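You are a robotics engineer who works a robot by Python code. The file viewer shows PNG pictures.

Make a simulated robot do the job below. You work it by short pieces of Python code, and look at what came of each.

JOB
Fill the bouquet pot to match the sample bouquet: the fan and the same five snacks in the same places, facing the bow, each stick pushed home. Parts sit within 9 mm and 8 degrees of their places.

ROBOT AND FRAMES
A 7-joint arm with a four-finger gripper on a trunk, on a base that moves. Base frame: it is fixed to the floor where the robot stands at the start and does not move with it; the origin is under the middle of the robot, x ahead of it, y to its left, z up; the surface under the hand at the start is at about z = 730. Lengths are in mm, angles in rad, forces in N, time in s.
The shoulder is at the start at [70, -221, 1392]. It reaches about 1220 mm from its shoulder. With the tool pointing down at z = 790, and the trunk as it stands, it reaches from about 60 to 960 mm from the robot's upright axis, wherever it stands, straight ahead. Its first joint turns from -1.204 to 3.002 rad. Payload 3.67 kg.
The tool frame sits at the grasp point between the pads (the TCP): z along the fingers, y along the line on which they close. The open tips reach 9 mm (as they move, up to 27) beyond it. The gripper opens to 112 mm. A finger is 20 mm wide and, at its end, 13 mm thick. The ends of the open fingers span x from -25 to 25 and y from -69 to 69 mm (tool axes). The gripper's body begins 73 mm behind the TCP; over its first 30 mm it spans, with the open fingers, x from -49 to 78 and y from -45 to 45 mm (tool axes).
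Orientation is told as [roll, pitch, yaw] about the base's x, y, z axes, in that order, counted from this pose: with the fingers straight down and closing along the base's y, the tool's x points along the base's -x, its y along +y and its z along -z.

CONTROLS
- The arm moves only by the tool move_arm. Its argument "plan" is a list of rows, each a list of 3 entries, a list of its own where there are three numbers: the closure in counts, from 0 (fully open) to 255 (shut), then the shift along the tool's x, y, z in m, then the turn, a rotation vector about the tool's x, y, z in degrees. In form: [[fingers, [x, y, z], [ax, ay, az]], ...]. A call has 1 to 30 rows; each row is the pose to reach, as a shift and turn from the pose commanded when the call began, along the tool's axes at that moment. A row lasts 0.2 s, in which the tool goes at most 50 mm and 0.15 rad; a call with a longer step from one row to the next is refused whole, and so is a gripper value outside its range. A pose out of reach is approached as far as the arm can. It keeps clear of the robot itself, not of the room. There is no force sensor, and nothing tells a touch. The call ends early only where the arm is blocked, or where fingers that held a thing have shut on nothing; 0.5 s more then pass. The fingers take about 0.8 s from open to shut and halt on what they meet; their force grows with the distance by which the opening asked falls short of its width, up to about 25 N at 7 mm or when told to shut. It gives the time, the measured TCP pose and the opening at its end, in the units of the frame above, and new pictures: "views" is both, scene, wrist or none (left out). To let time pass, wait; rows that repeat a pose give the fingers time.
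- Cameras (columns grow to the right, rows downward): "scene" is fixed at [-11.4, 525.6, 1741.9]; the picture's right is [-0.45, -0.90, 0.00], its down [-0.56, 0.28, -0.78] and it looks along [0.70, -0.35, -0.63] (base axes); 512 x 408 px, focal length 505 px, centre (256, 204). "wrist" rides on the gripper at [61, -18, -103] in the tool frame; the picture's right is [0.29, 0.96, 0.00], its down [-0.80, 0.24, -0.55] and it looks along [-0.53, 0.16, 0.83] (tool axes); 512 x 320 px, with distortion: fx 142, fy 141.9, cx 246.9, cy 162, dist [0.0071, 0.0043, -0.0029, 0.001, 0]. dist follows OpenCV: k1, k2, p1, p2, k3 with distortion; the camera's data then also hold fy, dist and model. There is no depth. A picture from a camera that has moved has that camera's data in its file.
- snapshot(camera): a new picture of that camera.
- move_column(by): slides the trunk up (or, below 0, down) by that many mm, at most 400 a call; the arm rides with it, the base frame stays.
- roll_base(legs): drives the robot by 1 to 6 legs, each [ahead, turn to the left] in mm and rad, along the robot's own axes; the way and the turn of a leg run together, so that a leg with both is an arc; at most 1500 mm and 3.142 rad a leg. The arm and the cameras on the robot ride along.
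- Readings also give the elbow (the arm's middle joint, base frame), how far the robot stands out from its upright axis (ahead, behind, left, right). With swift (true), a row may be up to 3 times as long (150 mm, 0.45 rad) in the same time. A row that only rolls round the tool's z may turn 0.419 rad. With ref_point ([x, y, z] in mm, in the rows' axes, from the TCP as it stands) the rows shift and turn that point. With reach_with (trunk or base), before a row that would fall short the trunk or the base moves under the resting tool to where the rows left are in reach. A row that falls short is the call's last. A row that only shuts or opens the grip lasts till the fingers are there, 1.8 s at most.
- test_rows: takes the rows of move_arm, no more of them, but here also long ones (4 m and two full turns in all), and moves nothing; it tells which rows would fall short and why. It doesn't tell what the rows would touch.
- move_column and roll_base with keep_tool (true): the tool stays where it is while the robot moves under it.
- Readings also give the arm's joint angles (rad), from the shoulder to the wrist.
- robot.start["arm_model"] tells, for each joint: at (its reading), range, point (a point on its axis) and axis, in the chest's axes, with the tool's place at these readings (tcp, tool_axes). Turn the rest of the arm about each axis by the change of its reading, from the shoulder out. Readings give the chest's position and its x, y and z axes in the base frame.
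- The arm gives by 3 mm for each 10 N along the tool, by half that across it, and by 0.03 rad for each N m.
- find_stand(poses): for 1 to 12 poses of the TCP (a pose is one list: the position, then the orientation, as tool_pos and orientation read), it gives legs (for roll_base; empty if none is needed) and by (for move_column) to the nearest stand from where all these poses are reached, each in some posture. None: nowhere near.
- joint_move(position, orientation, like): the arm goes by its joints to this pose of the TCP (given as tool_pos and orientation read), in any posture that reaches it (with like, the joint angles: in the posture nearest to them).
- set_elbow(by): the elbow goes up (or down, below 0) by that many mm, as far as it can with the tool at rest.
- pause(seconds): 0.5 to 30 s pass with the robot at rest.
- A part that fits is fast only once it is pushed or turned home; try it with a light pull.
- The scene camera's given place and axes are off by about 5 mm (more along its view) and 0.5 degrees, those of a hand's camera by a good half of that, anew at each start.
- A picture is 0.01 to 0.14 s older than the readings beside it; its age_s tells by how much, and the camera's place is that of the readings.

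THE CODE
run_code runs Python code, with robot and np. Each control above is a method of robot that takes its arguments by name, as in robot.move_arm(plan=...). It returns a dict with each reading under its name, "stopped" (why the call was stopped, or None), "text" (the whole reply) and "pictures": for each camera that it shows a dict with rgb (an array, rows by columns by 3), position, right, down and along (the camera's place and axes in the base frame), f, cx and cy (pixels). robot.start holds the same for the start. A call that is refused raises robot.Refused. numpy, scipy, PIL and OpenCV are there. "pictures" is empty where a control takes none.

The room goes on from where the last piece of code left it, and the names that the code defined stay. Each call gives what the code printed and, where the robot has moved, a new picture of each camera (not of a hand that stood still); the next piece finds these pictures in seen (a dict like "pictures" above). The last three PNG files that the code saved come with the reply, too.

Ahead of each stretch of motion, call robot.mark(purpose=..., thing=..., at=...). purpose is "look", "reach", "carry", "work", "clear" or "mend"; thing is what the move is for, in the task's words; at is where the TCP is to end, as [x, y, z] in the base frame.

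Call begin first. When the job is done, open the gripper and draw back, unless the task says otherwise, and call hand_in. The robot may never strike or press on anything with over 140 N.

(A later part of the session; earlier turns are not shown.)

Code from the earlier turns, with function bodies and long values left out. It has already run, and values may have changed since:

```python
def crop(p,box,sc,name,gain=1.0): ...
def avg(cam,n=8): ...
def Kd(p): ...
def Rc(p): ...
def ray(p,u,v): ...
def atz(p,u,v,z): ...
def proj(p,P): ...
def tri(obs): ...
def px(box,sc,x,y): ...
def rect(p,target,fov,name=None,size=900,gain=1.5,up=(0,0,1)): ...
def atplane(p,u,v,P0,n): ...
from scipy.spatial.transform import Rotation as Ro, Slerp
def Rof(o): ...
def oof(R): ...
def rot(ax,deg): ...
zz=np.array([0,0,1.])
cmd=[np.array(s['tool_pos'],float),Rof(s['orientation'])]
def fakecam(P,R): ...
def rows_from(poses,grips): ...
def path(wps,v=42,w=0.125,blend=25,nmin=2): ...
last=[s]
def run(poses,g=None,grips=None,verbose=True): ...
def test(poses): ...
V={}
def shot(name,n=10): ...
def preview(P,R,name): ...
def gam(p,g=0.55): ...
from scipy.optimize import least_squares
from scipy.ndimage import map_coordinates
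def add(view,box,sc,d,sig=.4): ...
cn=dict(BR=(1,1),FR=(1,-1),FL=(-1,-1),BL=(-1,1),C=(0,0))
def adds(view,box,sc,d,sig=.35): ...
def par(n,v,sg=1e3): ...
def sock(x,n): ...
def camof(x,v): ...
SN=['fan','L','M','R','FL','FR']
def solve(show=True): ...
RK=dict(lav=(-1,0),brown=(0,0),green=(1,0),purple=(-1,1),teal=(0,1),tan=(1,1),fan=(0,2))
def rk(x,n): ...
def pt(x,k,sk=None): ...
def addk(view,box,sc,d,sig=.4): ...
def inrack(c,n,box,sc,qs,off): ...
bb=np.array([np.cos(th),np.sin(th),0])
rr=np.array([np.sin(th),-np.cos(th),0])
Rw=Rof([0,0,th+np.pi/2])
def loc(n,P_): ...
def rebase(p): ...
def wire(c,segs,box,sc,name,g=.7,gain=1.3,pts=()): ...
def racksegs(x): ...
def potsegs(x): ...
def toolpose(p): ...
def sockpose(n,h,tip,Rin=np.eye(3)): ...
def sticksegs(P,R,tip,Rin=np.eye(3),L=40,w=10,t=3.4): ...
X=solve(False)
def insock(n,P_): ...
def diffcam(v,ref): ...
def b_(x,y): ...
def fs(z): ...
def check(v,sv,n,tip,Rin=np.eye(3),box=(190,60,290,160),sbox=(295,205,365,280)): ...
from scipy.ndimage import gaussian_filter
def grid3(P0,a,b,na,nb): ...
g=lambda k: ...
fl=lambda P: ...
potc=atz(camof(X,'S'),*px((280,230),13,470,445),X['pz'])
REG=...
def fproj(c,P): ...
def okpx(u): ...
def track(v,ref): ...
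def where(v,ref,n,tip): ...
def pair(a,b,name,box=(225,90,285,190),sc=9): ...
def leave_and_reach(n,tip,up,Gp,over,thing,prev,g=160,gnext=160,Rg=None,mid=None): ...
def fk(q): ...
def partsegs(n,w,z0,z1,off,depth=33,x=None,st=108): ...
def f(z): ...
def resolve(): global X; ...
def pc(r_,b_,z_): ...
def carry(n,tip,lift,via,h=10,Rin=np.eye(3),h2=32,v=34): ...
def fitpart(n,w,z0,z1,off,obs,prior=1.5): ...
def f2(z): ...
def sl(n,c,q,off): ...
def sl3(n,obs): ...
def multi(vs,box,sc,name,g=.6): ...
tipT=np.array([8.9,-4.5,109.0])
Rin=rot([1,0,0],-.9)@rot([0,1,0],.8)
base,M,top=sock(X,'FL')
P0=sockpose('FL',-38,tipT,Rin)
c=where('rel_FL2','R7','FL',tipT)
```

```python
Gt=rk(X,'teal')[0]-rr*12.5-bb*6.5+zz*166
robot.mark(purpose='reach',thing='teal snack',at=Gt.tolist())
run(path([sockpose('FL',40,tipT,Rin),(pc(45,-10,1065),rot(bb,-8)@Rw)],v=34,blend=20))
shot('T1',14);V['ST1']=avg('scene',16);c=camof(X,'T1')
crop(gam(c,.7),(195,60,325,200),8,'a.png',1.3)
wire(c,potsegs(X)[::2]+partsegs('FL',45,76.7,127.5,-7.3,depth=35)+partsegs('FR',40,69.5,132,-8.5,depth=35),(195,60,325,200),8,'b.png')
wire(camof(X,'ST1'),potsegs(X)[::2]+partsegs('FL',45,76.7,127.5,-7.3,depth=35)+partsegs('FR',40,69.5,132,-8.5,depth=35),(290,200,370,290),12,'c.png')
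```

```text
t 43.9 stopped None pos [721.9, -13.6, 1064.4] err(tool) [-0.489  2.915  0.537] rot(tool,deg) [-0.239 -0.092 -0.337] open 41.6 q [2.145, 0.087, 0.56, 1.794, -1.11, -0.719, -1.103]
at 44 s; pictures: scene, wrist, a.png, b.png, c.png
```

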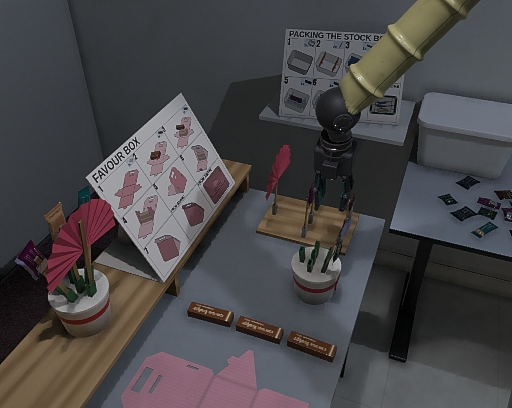

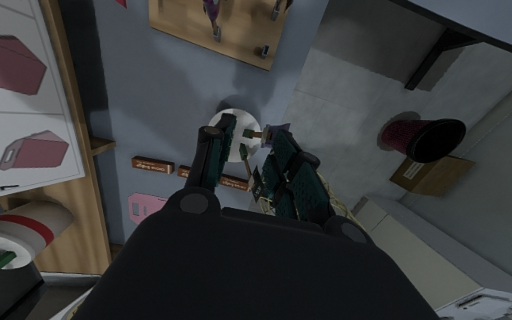

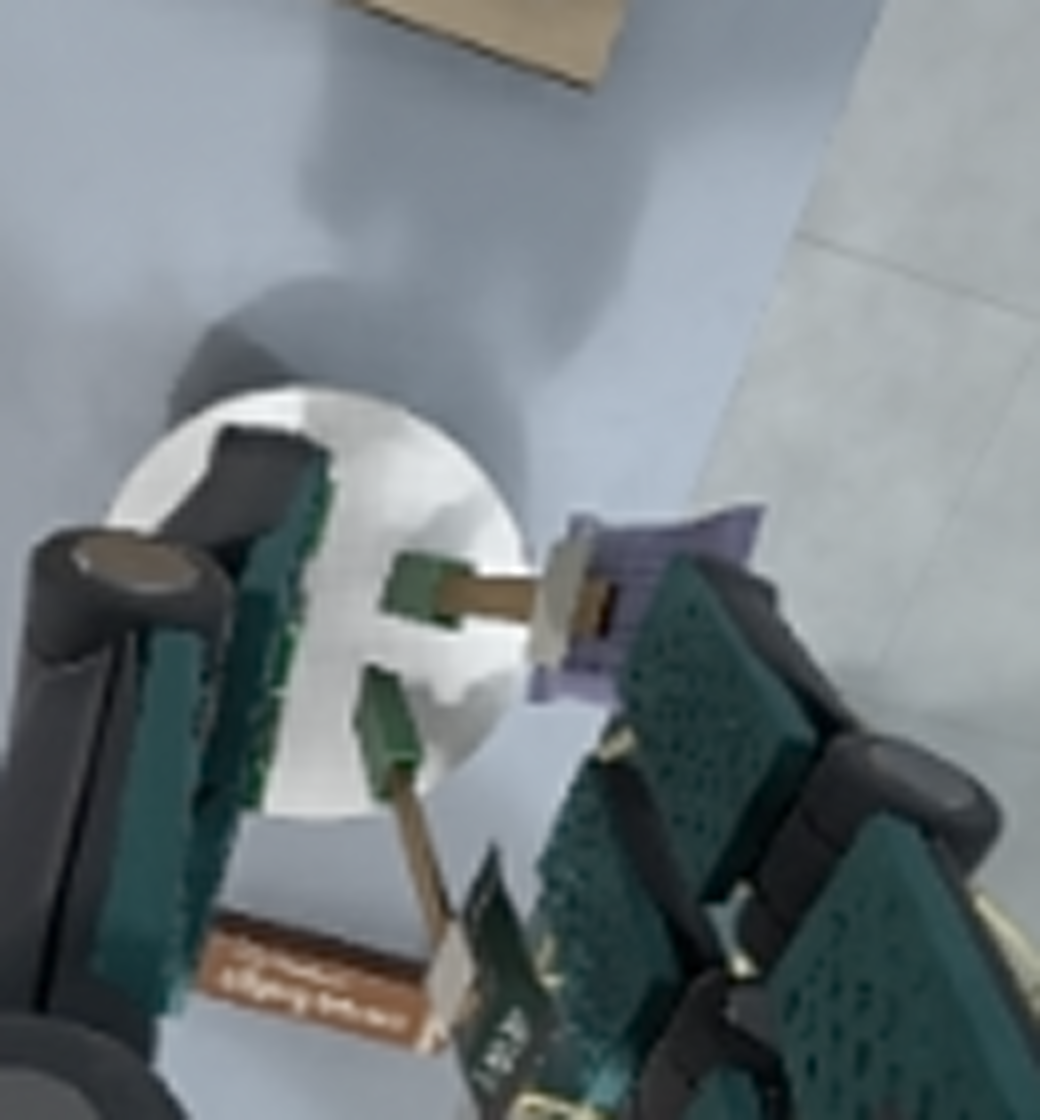

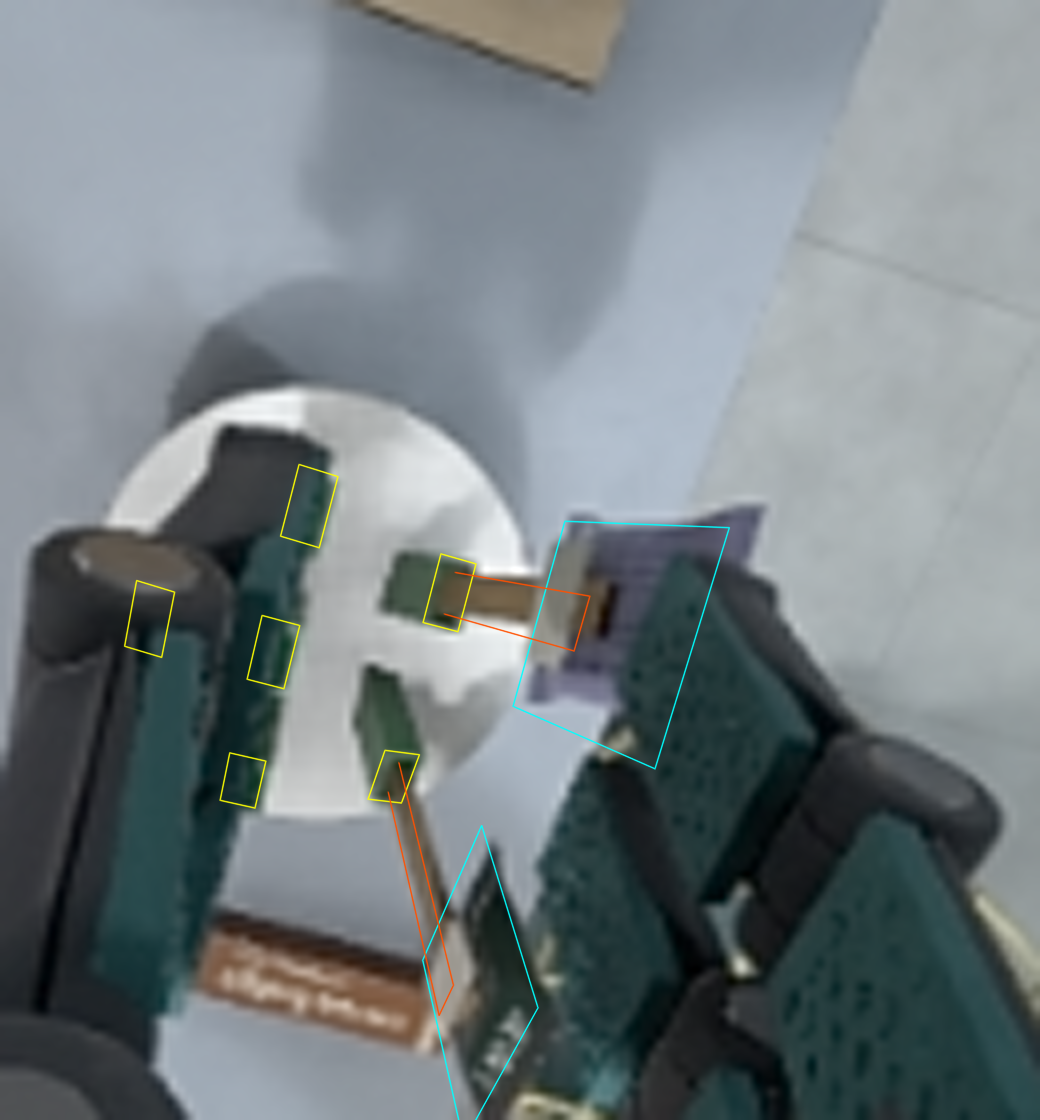

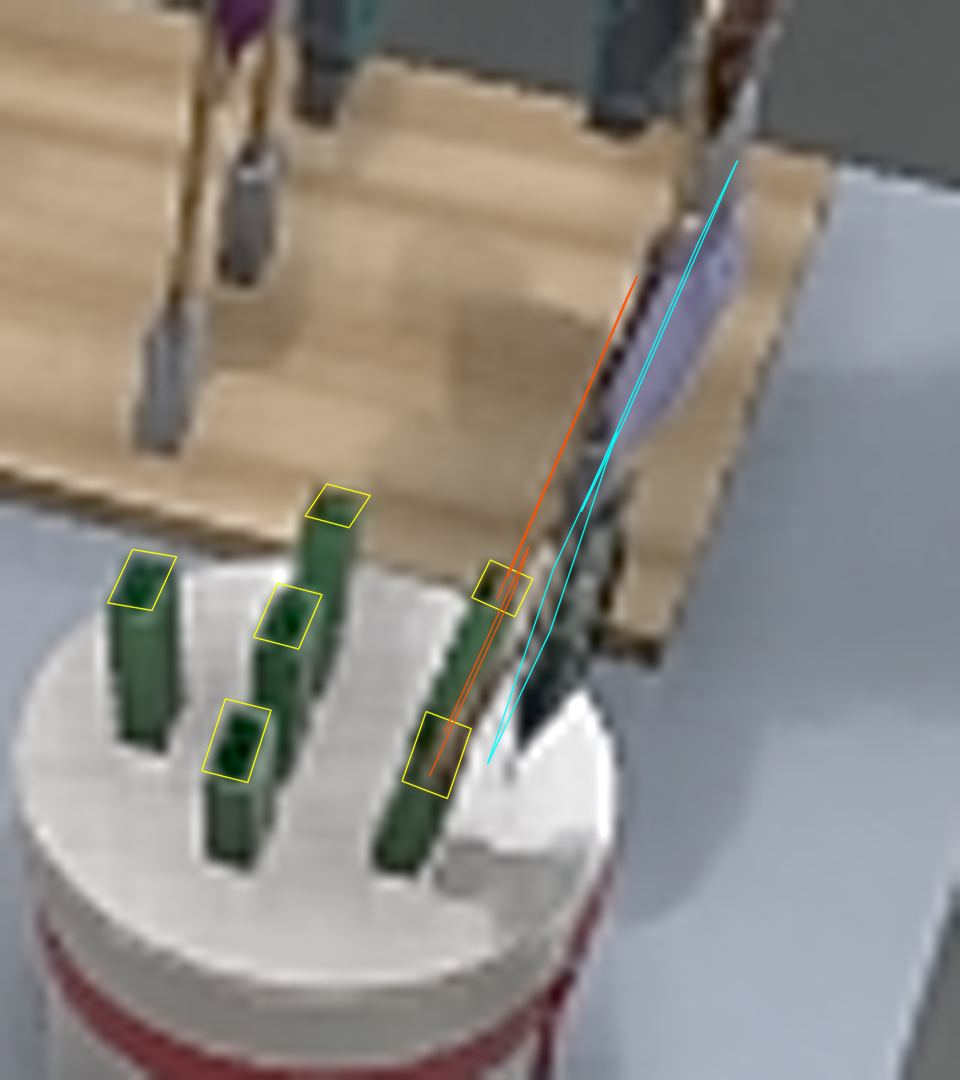

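```python
def potshift(sv,ref='S'):
    c=camof(X,'S');prep=lambda p:(lambda a:gaussian_filter(a,.7)-gaussian_filter(a,2.5))(np.log(p['rgb'].mean(2)+15))
    Ir,Iv=prep(V[ref]),prep(V[sv]);P=np.r_[REG['rim'],REG['rim']-zz*27,REG['mouth'][:4*228]];d=P-potc0
    P=P[(d@rr<-15)|((d@bb>0)&(P[:,2]>900))];P=P[((P-potc0)@bb>-25)|((P-potc0)@rr<-45)]
    a=map_coordinates(Ir,fproj(c,P).T[::-1],order=3)
    def f(y):
        z=y-10;Q=(P-potc0)@rot(zz,z[2]).T+potc0+rr*z[0]+bb*z[1];return map_coordinates(Iv,fproj(c,Q).T[::-1],order=3)-a
    return least_squares(f,[10.,10,10],diff_step=2e-3,loss='cauchy',f_scale=.03).x-10
potc0=potc.copy()
for sv in ['SE','SG','SI','SK','ST1']: print(sv,potshift(sv))
track('T1','rel_FL2')
zl=fitpart('FR',40,69.4,132,-8,[('rel_FR',(225,95),11,dict(BR=(458,197),TR=(657,490),TL=(413,1030))),('K',(240,0),11,dict(BL=(325,853),TL=(672,400))),('rel_FL',(245,0),11,dict(BL=(312,915),TL=(895,245))),('T1',(195,60),8,dict(BR=(572,513),BL=(526,703),TR=(767,505)))])
zg=fitpart('FL',45,76.7,127.5,-7,[('rel_FL2',(240,105),11,dict(BR=(260,128),TR=(352,430),TL=(140,940))),('T1',(195,60),8,dict(BR=(495,840))),('ST1',(290,200),12,dict(BL=(505,782)))])
```

```text
SE [-0.038  0.107  0.06 ]
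SG [0.02  0.13  0.136]
SI [0.18  0.141 0.354]
SK [0.173 0.122 0.296]
ST1 [-0.52  -0.258  1.098]
FR [ -0.431   2.104 -31.967   3.382   2.327   0.001] res [-0.8  1.7 -0.1 -0.2  0.1 -1.9  0.5 -0.3  0.1 -0.1  1.7 -2.  -0.3  0.
  0.5  1.3 -0.3  0.5 -0.3  2.6 -0.3  1.4]
FL [  1.412  -0.46  -33.93    2.333  -1.151   1.507] res [-0.2  1.9  0.   0.   0.2 -0.6 -0.8 -1.3  0.4 -2.   0.9 -0.3]
at 44 s; pictures: none, as the robot has not moved
```

```python
def jointfit(rn,n,d0,robs,pobs,xp=None):
    P_,M_=rk(X,rn);base,M,top=sock(xp or X,n)
    def f(z):
        w,z0,z1,off=z[11:];C_=dict(BR=[w/2,off,z0],BL=[-w/2,off,z0],TR=[w/2,off,z1],TL=[-w/2,off,z1]);res=[]
        for obs,P0,R in[(pobs,top+M@z[:3],M@Ro.from_rotvec(np.radians(z[3:6])).as_matrix()),(robs,P_+M_@[z[6],z[7],0],M_@Ro.from_rotvec(np.radians(z[8:11])).as_matrix())]:
            res+=[(proj(camof(X,v),P0+R@C_[k])[0]-px(box,sc,*q))/.6 for v,box,sc,d in obs for k,q in d.items()]
        return np.r_[np.concatenate(res),z[:2]/.8,z[6:8]/.8]
    r=least_squares(f,[0,0,-34]+[0]*8+list(d0),loss='soft_l1');sd=np.sqrt(np.diag(np.linalg.inv(r.jac.T@r.jac)))
    print(n,'pot pose',r.x[:6],'±',sd[2].round(1),'rack',r.x[6:11],'dims',r.x[11:],'\n res',r.fun.round(1));return r.x
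lavR=[('A',(100,0),10,dict(TR=(722,878),BR=(965,816),BL=(1043,1047))),('C',(225,90),14,dict(BR=(388,255),TR=(458,475),TL=(303,930)))]
lavP=[('rel_FR',(225,95),11,dict(BR=(458,197),TR=(657,490),TL=(413,1030))),('K',(240,0),11,dict(BL=(325,853),TL=(672,400))),('rel_FL',(245,0),11,dict(BL=(312,915),TL=(895,245))),('T1',(195,60),8,dict(BR=(572,513),BL=(526,703),TR=(767,505)))]
jointfit('lav','FR',(40,69.4,132,-8),lavR,lavP)
grR=[('A',(100,0),10,dict(BL=(690,123))),('C',(235,0),10,dict(BL=(443,210))),('I',(240,105),12,dict(BR=(310,80),TR=(440,345),TL=(185,945)))]
grP=[('rel_FL2',(240,105),11,dict(BR=(260,128),TR=(352,430),TL=(140,940))),('T1',(195,60),8,dict(BR=(495,840))),('ST1',(290,200),12,dict(BL=(505,782)))]
jointfit('green','FL',(45,76.7,127.5,-7),grR,grP);
```

```text
FR pot pose [  0.21    0.026 -33.131   3.134   1.987   0.172] ± 1.0 rack [-0.023 -0.025  3.128 -0.196 -0.195] dims [ 40.593  69.311 133.5    -6.271] 
 res [-0.6  0.   0.1 -0.2 -0.3 -0.4  0.   0.6  0.1 -0.   0.9 -0.6  0.  -0.1
  0.1  0.5 -0.6  0.3  0.1  1.8 -0.   0.1  0.   0.   0.4  0.5 -0.  -0.9
  0.2 -0.2 -0.3  0.5  0.3  0.  -0.  -0. ]
FL pot pose [  0.399  -0.139 -33.941   2.668  -1.183   1.535] ± 1.3 rack [ 0.44   0.151  2.295 -0.075  0.289] dims [ 46.29   76.309 126.358  -7.058] 
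 res [-0.2  2.1  0.2 -0.3 -0.   0.1 -0.8 -1.1  0.1 -0.4  0.6 -0.1  0.1 -0.1
 -0.2  1.2  0.1 -0.7 -0.2  0.5  0.5 -0.2  0.6  0.2]
at 44 s; pictures: none, as the robot has not moved
```

```python
X0=dict(X);REG0={k:v.copy() for k,v in REG.items()}
def setpot(z):
    global potc
    Rz=rot(zz,z[2]);d=rr*z[0]+bb*z[1];mv=lambda P:(P-potc0)@Rz.T+potc0+d
    p=mv(np.array([X0['px'],X0['py'],X0['pz']]));X.update(px=p[0],py=p[1],yaw=X0['yaw']+z[2]);potc=potc0+d
    for k in('rim','mouth'):REG[k]=mv(REG0[k])
potshift0=potshift
def potshift(sv):
    keep=dict(REG);REG.update(REG0);z=potshift0(sv);REG.update(keep);return z
setpot([-.5,-.25,1.0])
cmd[0]=camof(X,'T1')['P'].copy()
tipT=np.array([12.5,-5.6,105.]);Rin=rot([1,0,0],-.8);Rlean=Rin@rot([0,1,0],-2.0)
Pg=sockpose('FR',-34.3,tipT,Rlean);print('pad level in socket',insock('FR',Pg[0]+Pg[1]@[12.5,-7,0]))
Rlean=Rin@rot([0,1,0],2.0);Pg2=sockpose('FR',-34.3,tipT,Rlean);print(insock('FR',Pg2[0]+Pg2[1]@[12.5,-7,0]))
```

```text
pad level in socket [-3.665 -0.066 70.645]
[ 3.665 -0.066 70.645]
at 44 s; pictures: none, as the robot has not moved
```

```python
robot.mark(purpose='mend',thing='lavender snack',at=Pg2[0].tolist())
run(path([sockpose('FR',45,tipT,Rlean),Pg2],v=28,blend=14))
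shot('U1');c=where('U1','rel_FR','FR',tipT)
wire(c,potsegs(X)[::2],(200,80,310,200),8,'a.png')
```

```text
t 46.1 stopped None pos [691.2, -31.5, 980.7] err(tool) [-0.326 -1.423 -0.755] rot(tool,deg) [-0.1    0.164  0.167] open 41.6 q [1.911, 0.412, 0.667, 1.827, -1.049, -0.487, -1.395]
U1 seen [  0.803   1.093 -33.128] read [ -1.036   1.264 -33.318] asked [ -0.   -0.  -34.3]
at 46 s; pictures: scene, wrist, a.png
```

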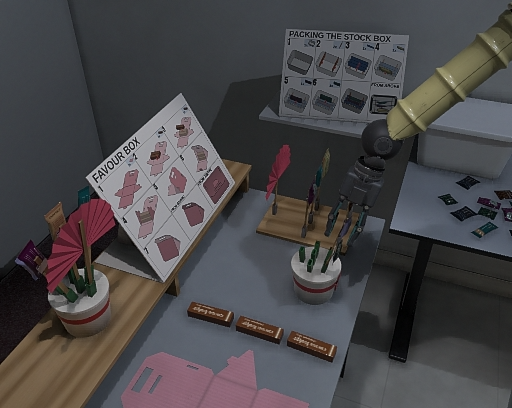

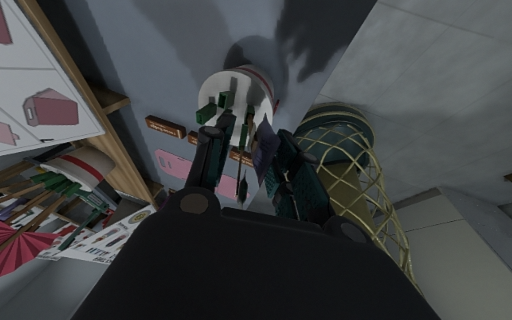

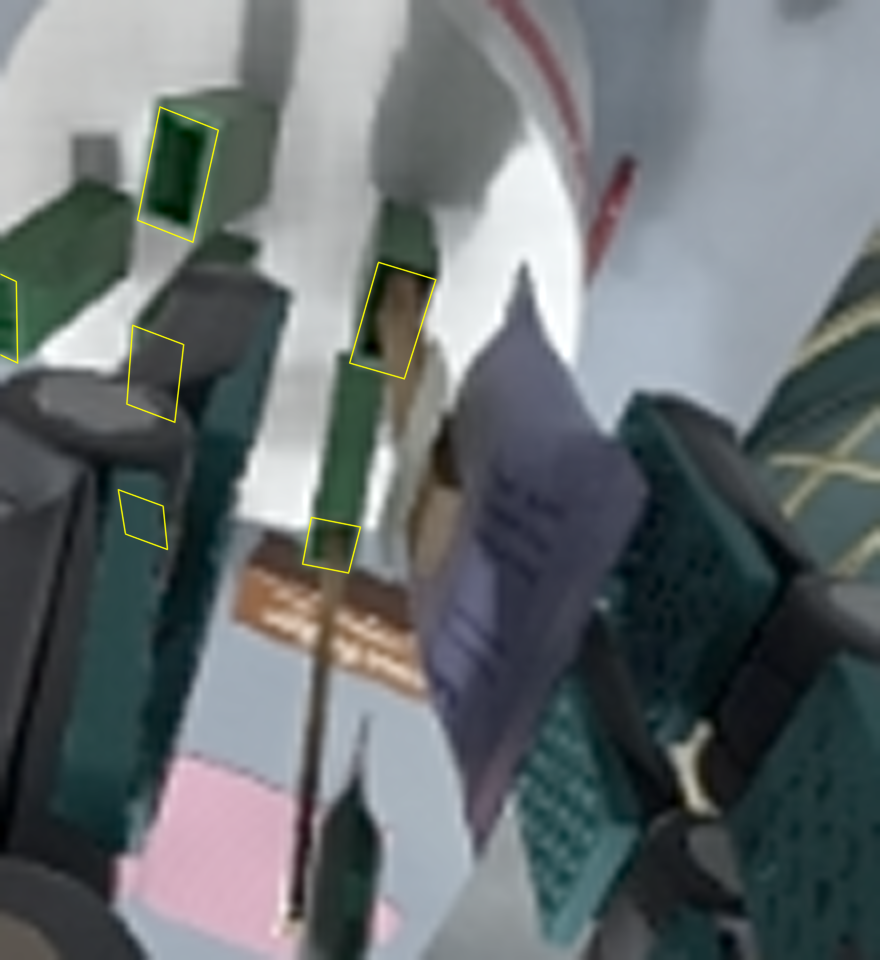

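```python
cmd[0]=camof(X,'U1')['P'].copy()
tipT=np.array([12.,-5.3,106.2])
P0=sockpose('FR',-34.4,tipT,Rlean)
robot.mark(purpose='work',thing='lavender snack',at=sockpose('FR',-34.5,tipT,Rin)[0].tolist())
pp=[P0,P0]+[sockpose('FR',h,tipT,Rin@rot([0,1,0],a)) for h,a in ((-26,1.4),(-12,.6),(-3,1e-6),(-3,1e-6))]+[sockpose('FR',h,tipT,Rin) for h in(-12,-24,-32,-37,-40,-40,-40)]
run(pp,grips=[190]+[255]*(len(pp)-1))
shot('U2');where('U2','U1','FR',tipT);print(last[0]['chest position'])
pair('G','U2','a.png',box=(225,100,285,200))
```

```text
t 48.9 stopped None pos [686.4, -27.9, 980.1] err(tool) [-2.731  0.171 -3.882] rot(tool,deg) [ 0.187  0.178 -0.253] open 16.2 q [1.939, 0.375, 0.628, 1.848, -1.094, -0.442, -1.33]
U2 seen [ -0.367   0.437 -35.637] read [ -2.183   0.345 -35.575] asked [  0.   0. -40.]
[-1.2, -0.0, 1391.4]
at 49 s; pictures: scene, wrist, a.png
```

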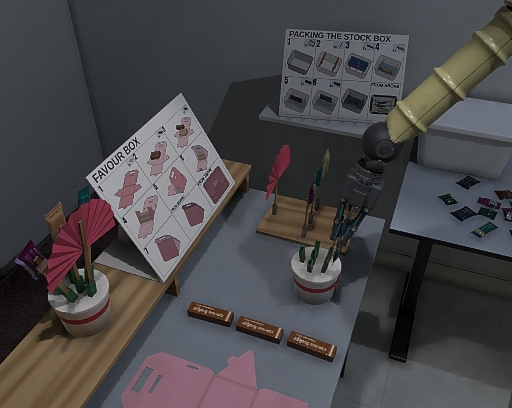

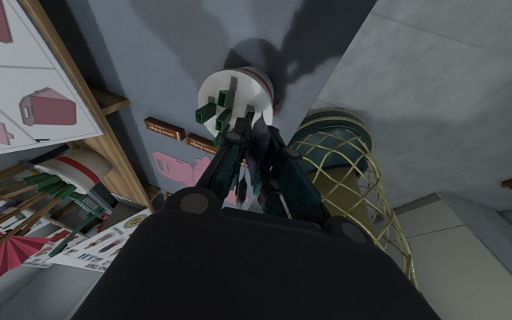

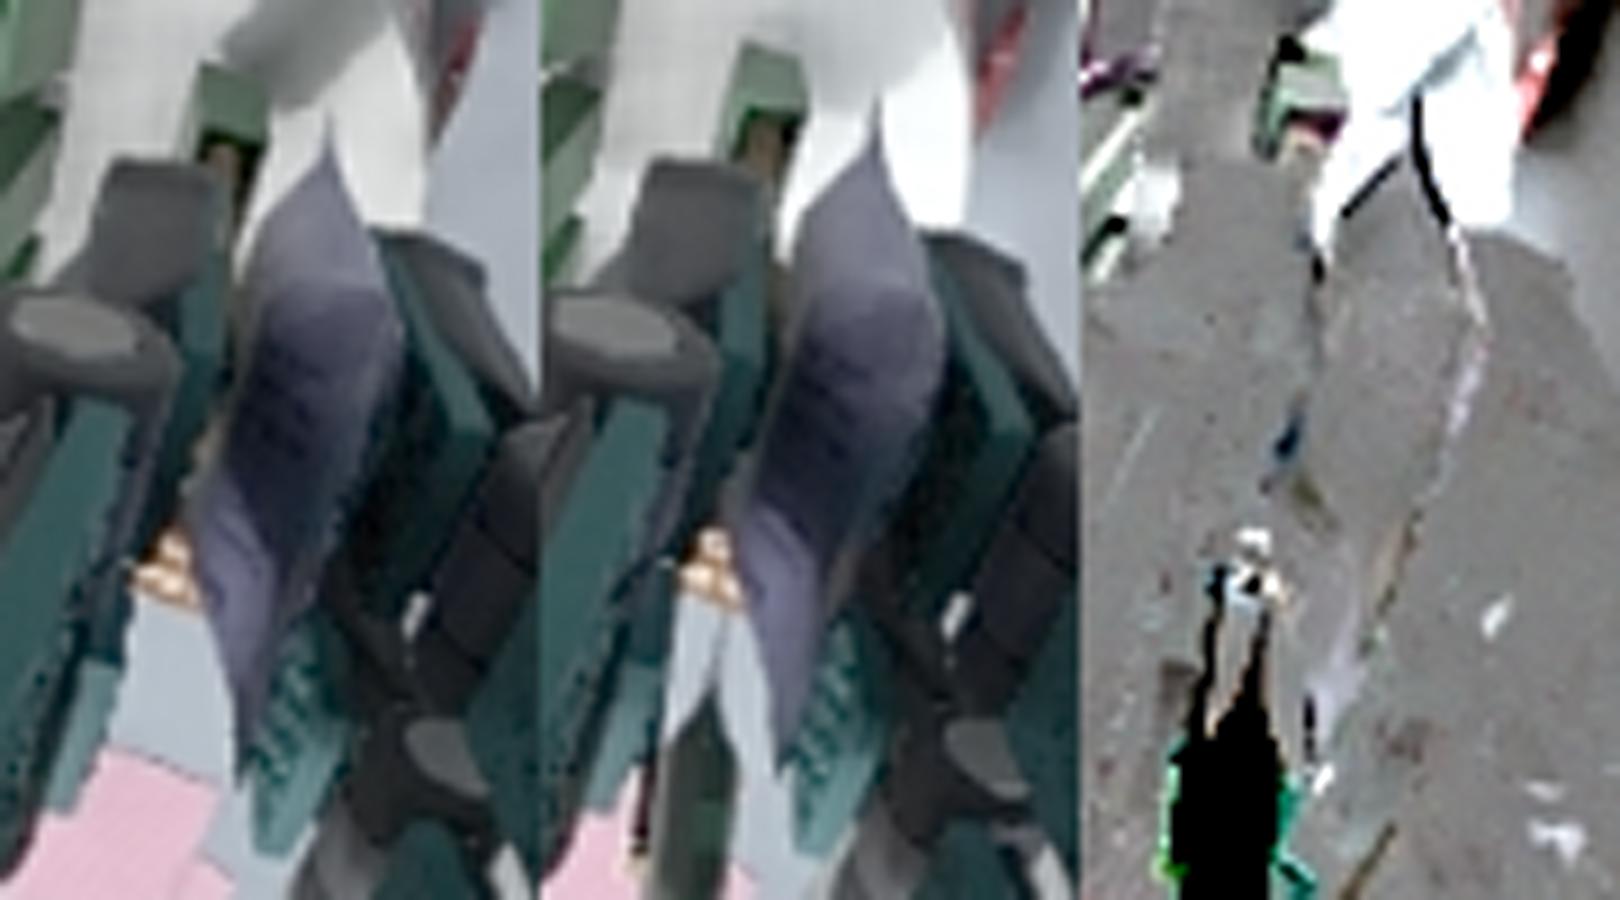

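```python
def leave_and_reach(n,tip,Rin,h0,up,Gp,over,thing,prev,g=160,gnext=160,Rg=None,mid=None):
    Rg=Rw if Rg is None else Rg
    P0=sockpose(n,h0,tip,Rin)
    robot.mark(purpose='clear',thing=prev,at=P0[0].tolist())
    run([P0,P0],grips=[255,g])
    shot('let_'+n,8);V['Slet_'+n]=avg('scene',6)
    robot.mark(purpose='reach',thing=thing,at=Gp.tolist())
    pp=path([sockpose(n,h0+up,tip,Rin)]+(mid or [])+[(Gp+zz*over,Rg),(Gp,Rg)],v=34,blend=20)
    run(pp,grips=[g if i<4 else gnext for i in range(len(pp))])
leave_and_reach('FR',tipT,Rin,-36.5,76,Gt,88,'teal snack','lavender snack')
shot('V1');V['SV1']=avg('scene',10);c=camof(X,'V1');print(loc('teal',c['P']),potshift('SV1'))
wire(c,racksegs(X),(150,20,350,220),5.5,'a.png')
multi(['U1','U2','let_FR'],(240,105,285,195),11,'b.png')
```

```text
t 49.6 stopped None pos [686.3, -26.9, 978.7] err(tool) [-3.16  -0.051  1.265] rot(tool,deg) [-0.359 -0.077 -0.083] open 41.8 q [1.936, 0.377, 0.632, 1.845, -1.086, -0.452, -1.337]
t 52.8 stopped None pos [909.5, -89.7, 954.4] err(tool) [-3.437  0.274  2.971] rot(tool,deg) [-0.     0.229  0.004] open 41.5 q [1.742, 0.208, 0.689, 1.157, -0.974, -0.916, -1.644]
[-16.536  -5.757 162.797] [-0.792 -0.695  1.141]
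at 53 s; pictures: scene, wrist, a.png, b.png
```

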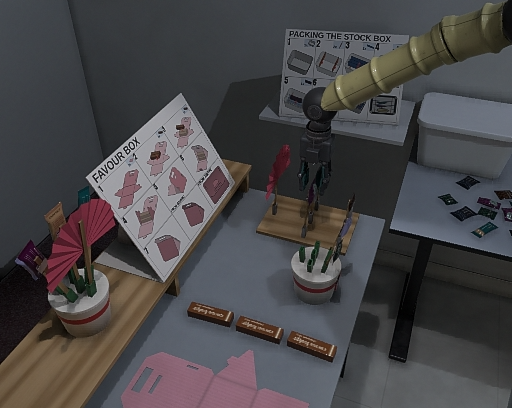

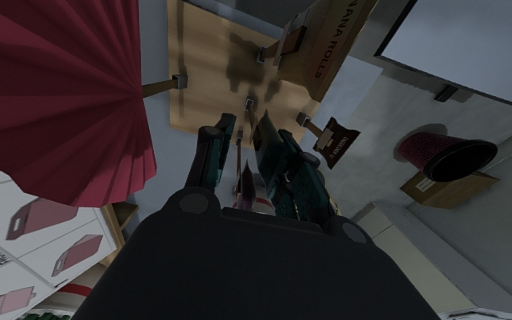

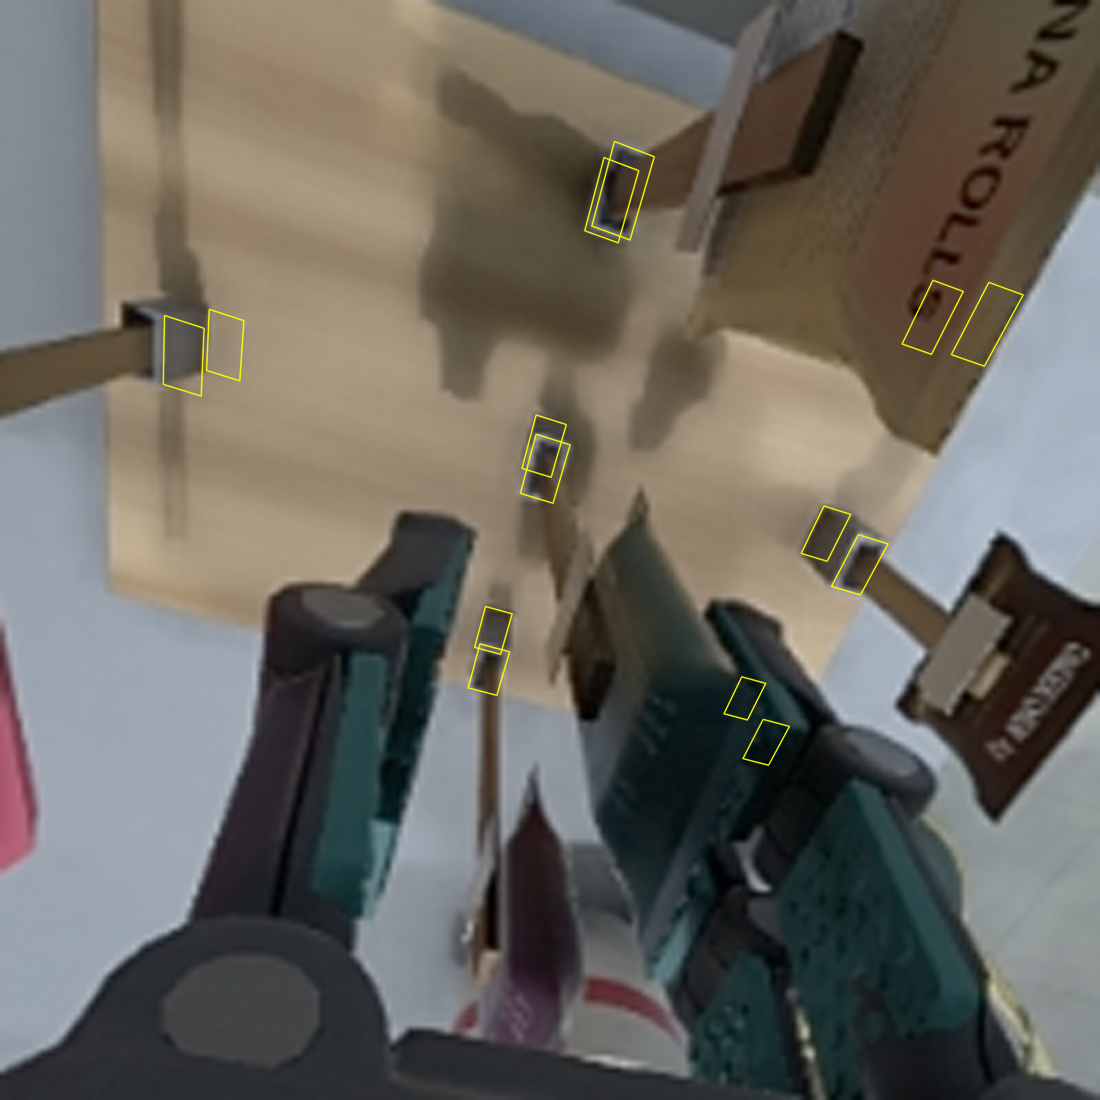

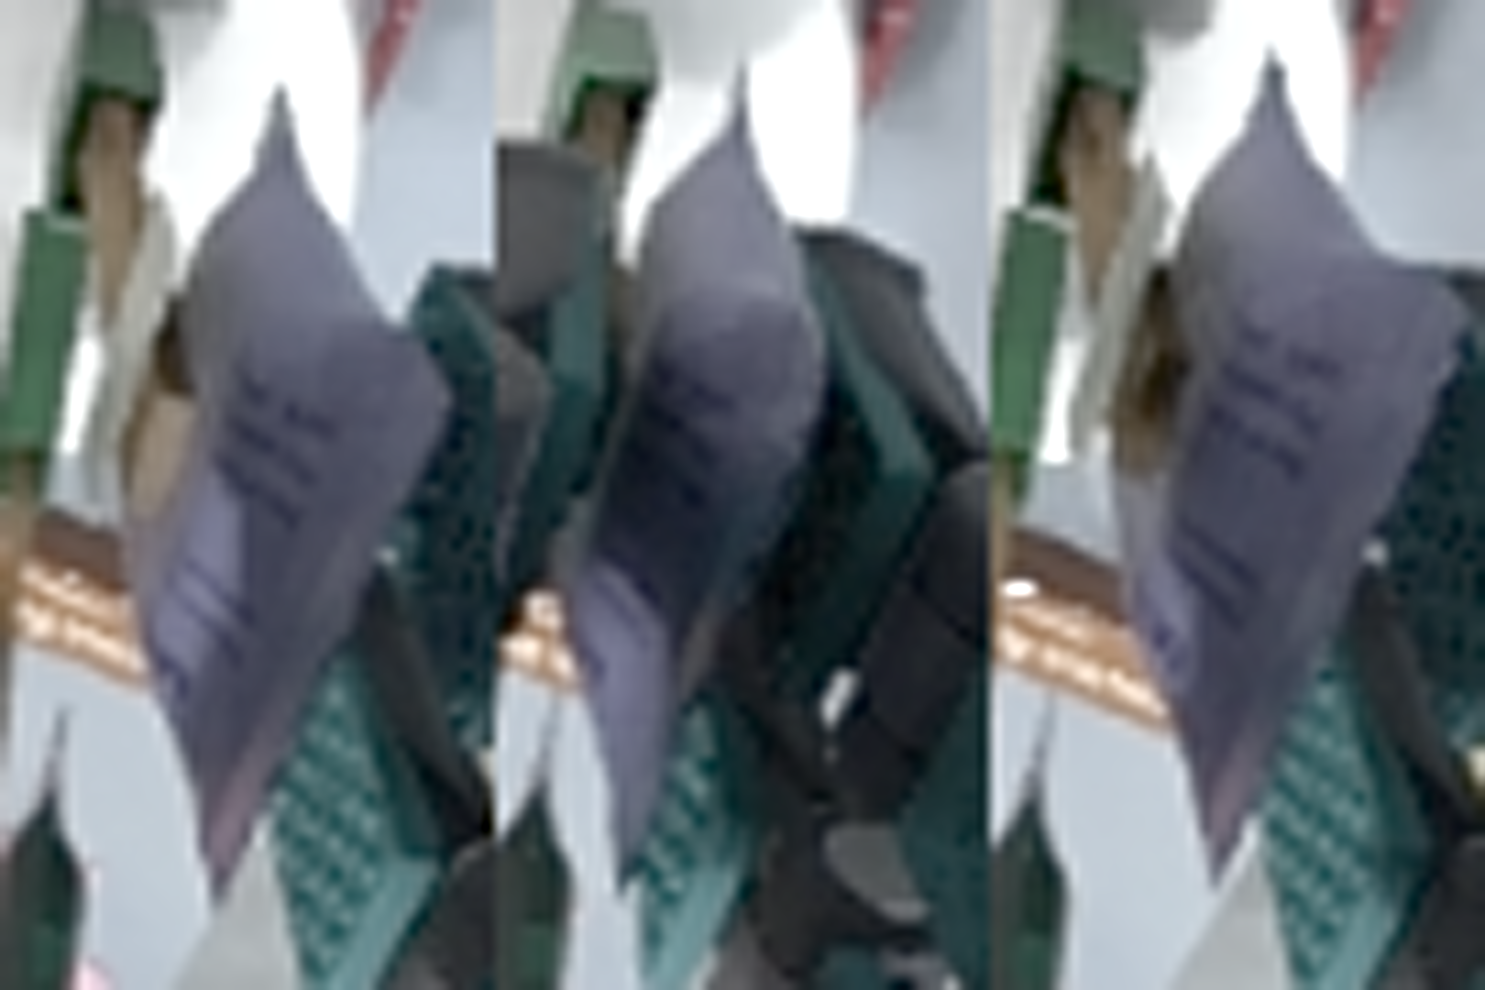

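```python
robot.mark(purpose='reach',thing='teal snack',at=Gt.tolist())
run([(cmd[0].copy(),cmd[1].copy())],g=255)
shot('V2');c=camof(X,'V2');print(loc('teal',c['P']))
crop(gam(c,.7),(160,40,320,150),9,'a.png',1.4)
wire(c,racksegs(X),(160,40,320,150),9,'b.png')
crop(gam(c,.5),(215,90,315,220),8,'c.png',1.4)
```

```text
t 53.7 stopped None pos [910.8, -89.0, 954.7] err(tool) [-3.08  -1.159  2.671] rot(tool,deg) [0.401 0.115 0.004] open 15.1 q [1.744, 0.211, 0.691, 1.162, -0.976, -0.908, -1.644]
[-15.838  -5.156 163.846]
at 54 s; pictures: scene, wrist, a.png, b.png, c.png
```

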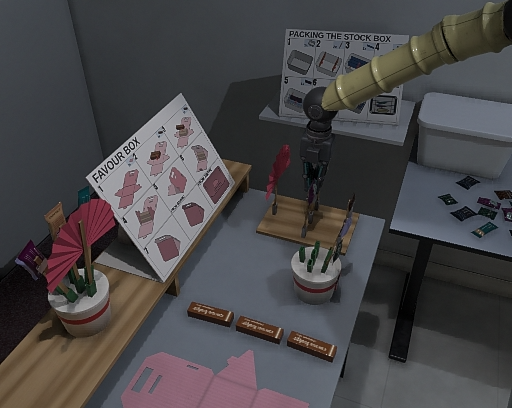

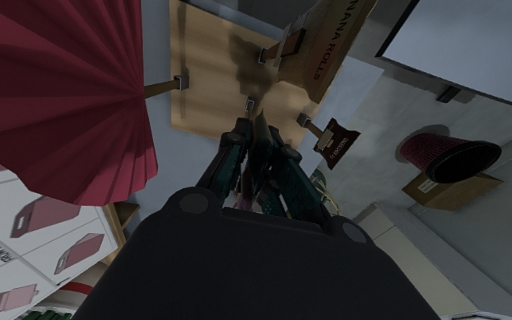

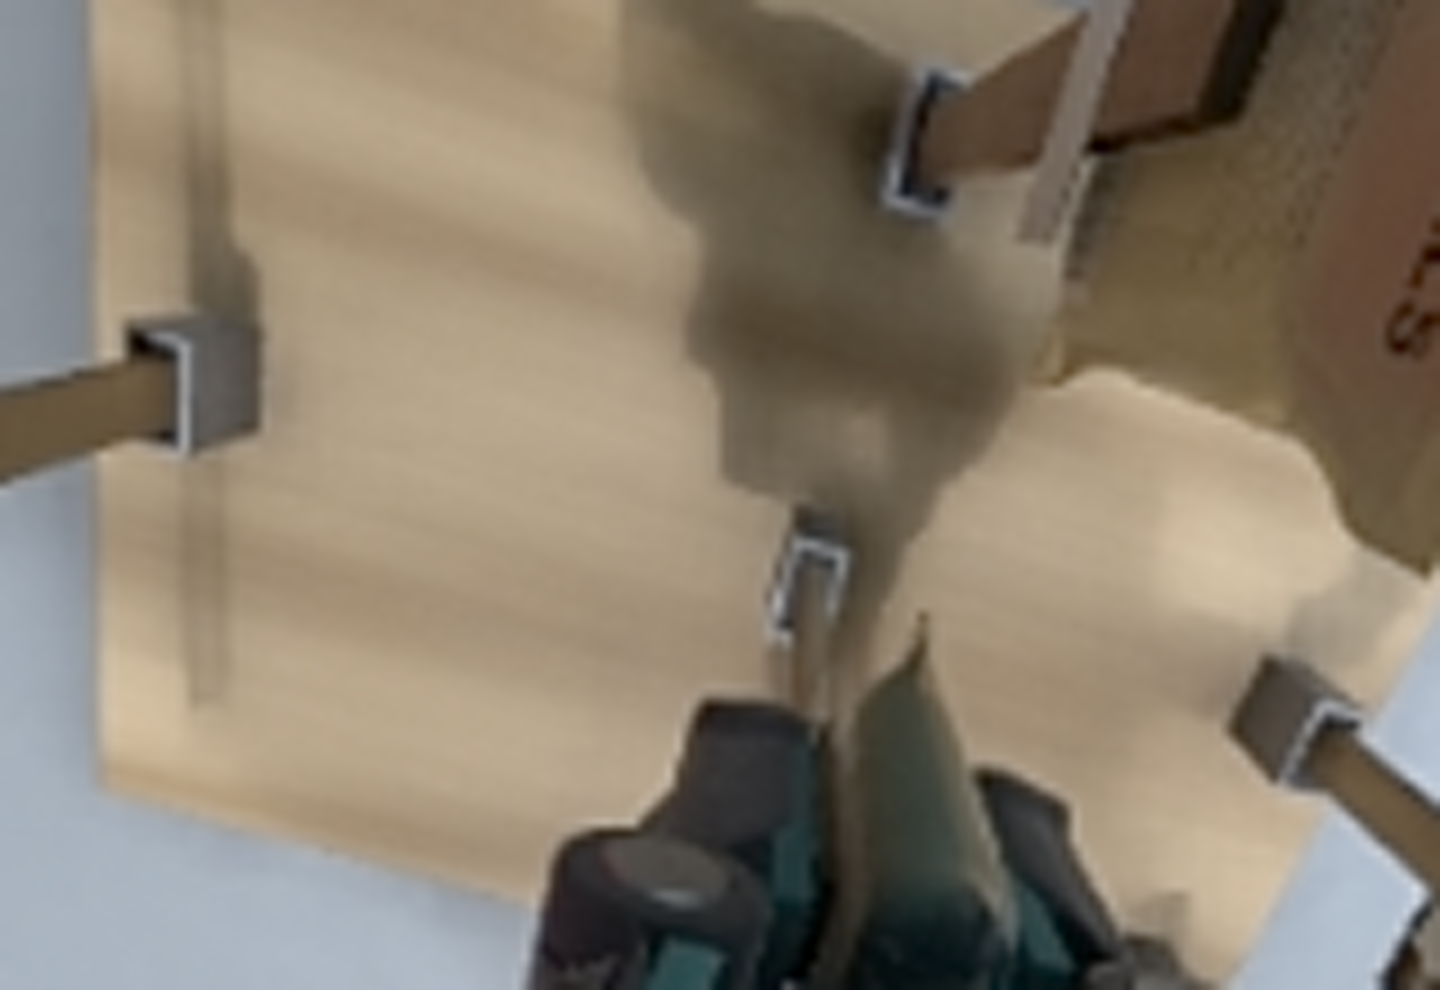

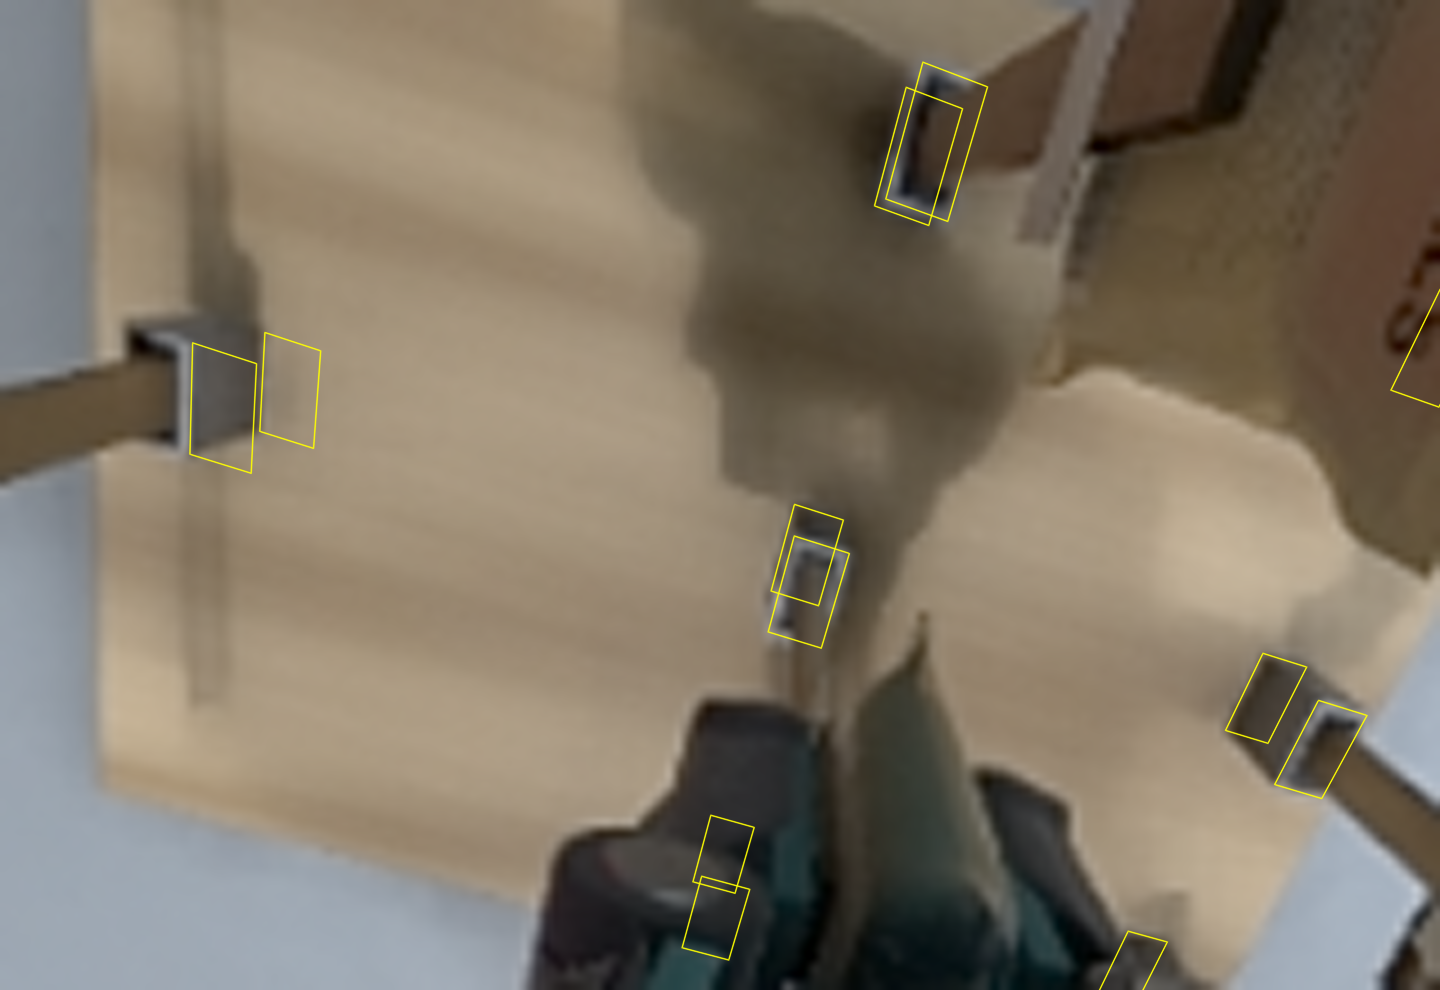

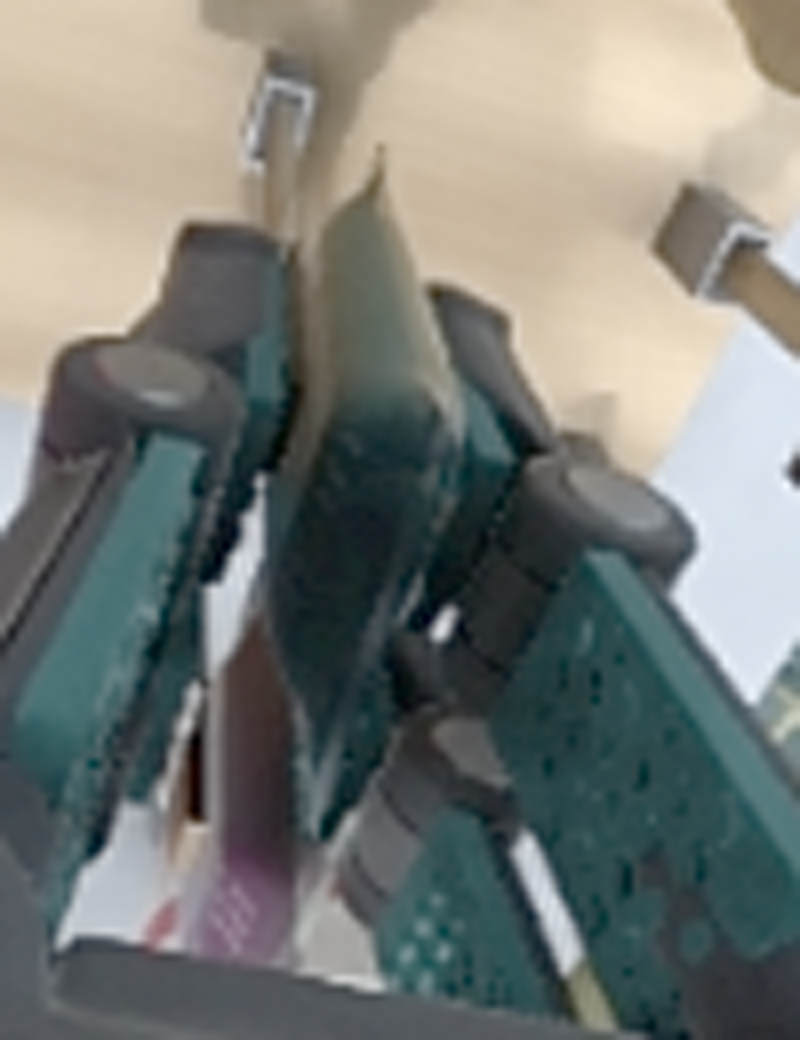

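```python
def locate(v,box,sc,d,rack=False,sig=.4):
    keys=[f'{v}_vt{i}' for i in range(3)]+[f'{v}_vr{i}' for i in range(3)];sk={n:sock(X,n) for n in SN}
    Ps=[pt(X,(('rk',) if rack else ())+(n,c[0],*cn[c[1:]]),sk) for n,dd in d.items() for c in dd];us=[px(box,sc,*q) for dd in d.values() for q in dd.values()]
    f=lambda z:np.r_[(proj(camof({**X,**dict(zip(keys,z))},v),Ps)-us).ravel()/sig,z[:3]/1.0,z[3:]/.12]
    r=least_squares(f,np.zeros(6),loss='soft_l1');X.update(dict(zip(keys,r.x)));print('locate',r.x,'rms px',(np.sqrt((r.fun[:-6]**2).mean())*sig).round(2));return camof(X,v)
c=locate('V2',(160,40),9,dict(tan=dict(tBR=(920,62),tBL=(883,203),tFL=(945,223)),teal=dict(tBR=(793,536),tFR=(850,552),tBL=(766,635)),brown=dict(bBR=(1265,654),bBL=(1227,732),tBR=(1320,698),tFR=(1366,714),tBL=(1277,783))),True)
Pf=np.mean([atz(c,*px((160,40),9,*q),X['kz']+X['kh']) for q in[(124,322),(191,457)]],0);print('fan holder',loc('teal',Pf))
RK['fan']=(0,1+loc('teal',Pf)[1]/X['kb'])
tipT=c['R'].T@(rk(X,'teal')[0]-c['P']);print(tipT)
Rin=rot([1,0,0],-np.degrees((tipT[1]+6.4)/150))
cmd[0]=c['P'].copy();setpot([-.75,-.65,1.1])
robot.mark(purpose='carry',thing='teal snack',at=sockpose('L',-34.5,tipT,Rin)[0].tolist())
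pp=carry('L',tipT,75,[(pc(212,30,918),.1),(pc(80,14,955),.55)],Rin=Rin,h=9);print(len(pp),test(pp))
run(pp+[pp[-1]])
shot('W1',14);V['SW1']=avg('scene',12)
c=check('W1','SW1','L',tipT,Rin,box=(200,45,300,145),sbox=(280,210,350,290))
```

```text
locate [ 0.079 -0.099 -0.21   0.005 -0.02  -0.098] rms px 0.19
fan holder [  0.05  109.693  33.306]
[ 15.216  -4.254 163.709]
17 every row is in reach
t 57.6 stopped None pos [634.2, 95.0, 1075.7] err(tool) [ 2.35   3.072 -2.121] rot(tool,deg) [-0.038 -0.276 -0.048] open 15.1 q [2.255, -0.183, 0.623, 1.908, -1.201, -0.696, -0.754]
tip in socket [ 0.975 -2.272 11.562]
at 58 s; pictures: scene, wrist, a.png, b.png, c.png
```

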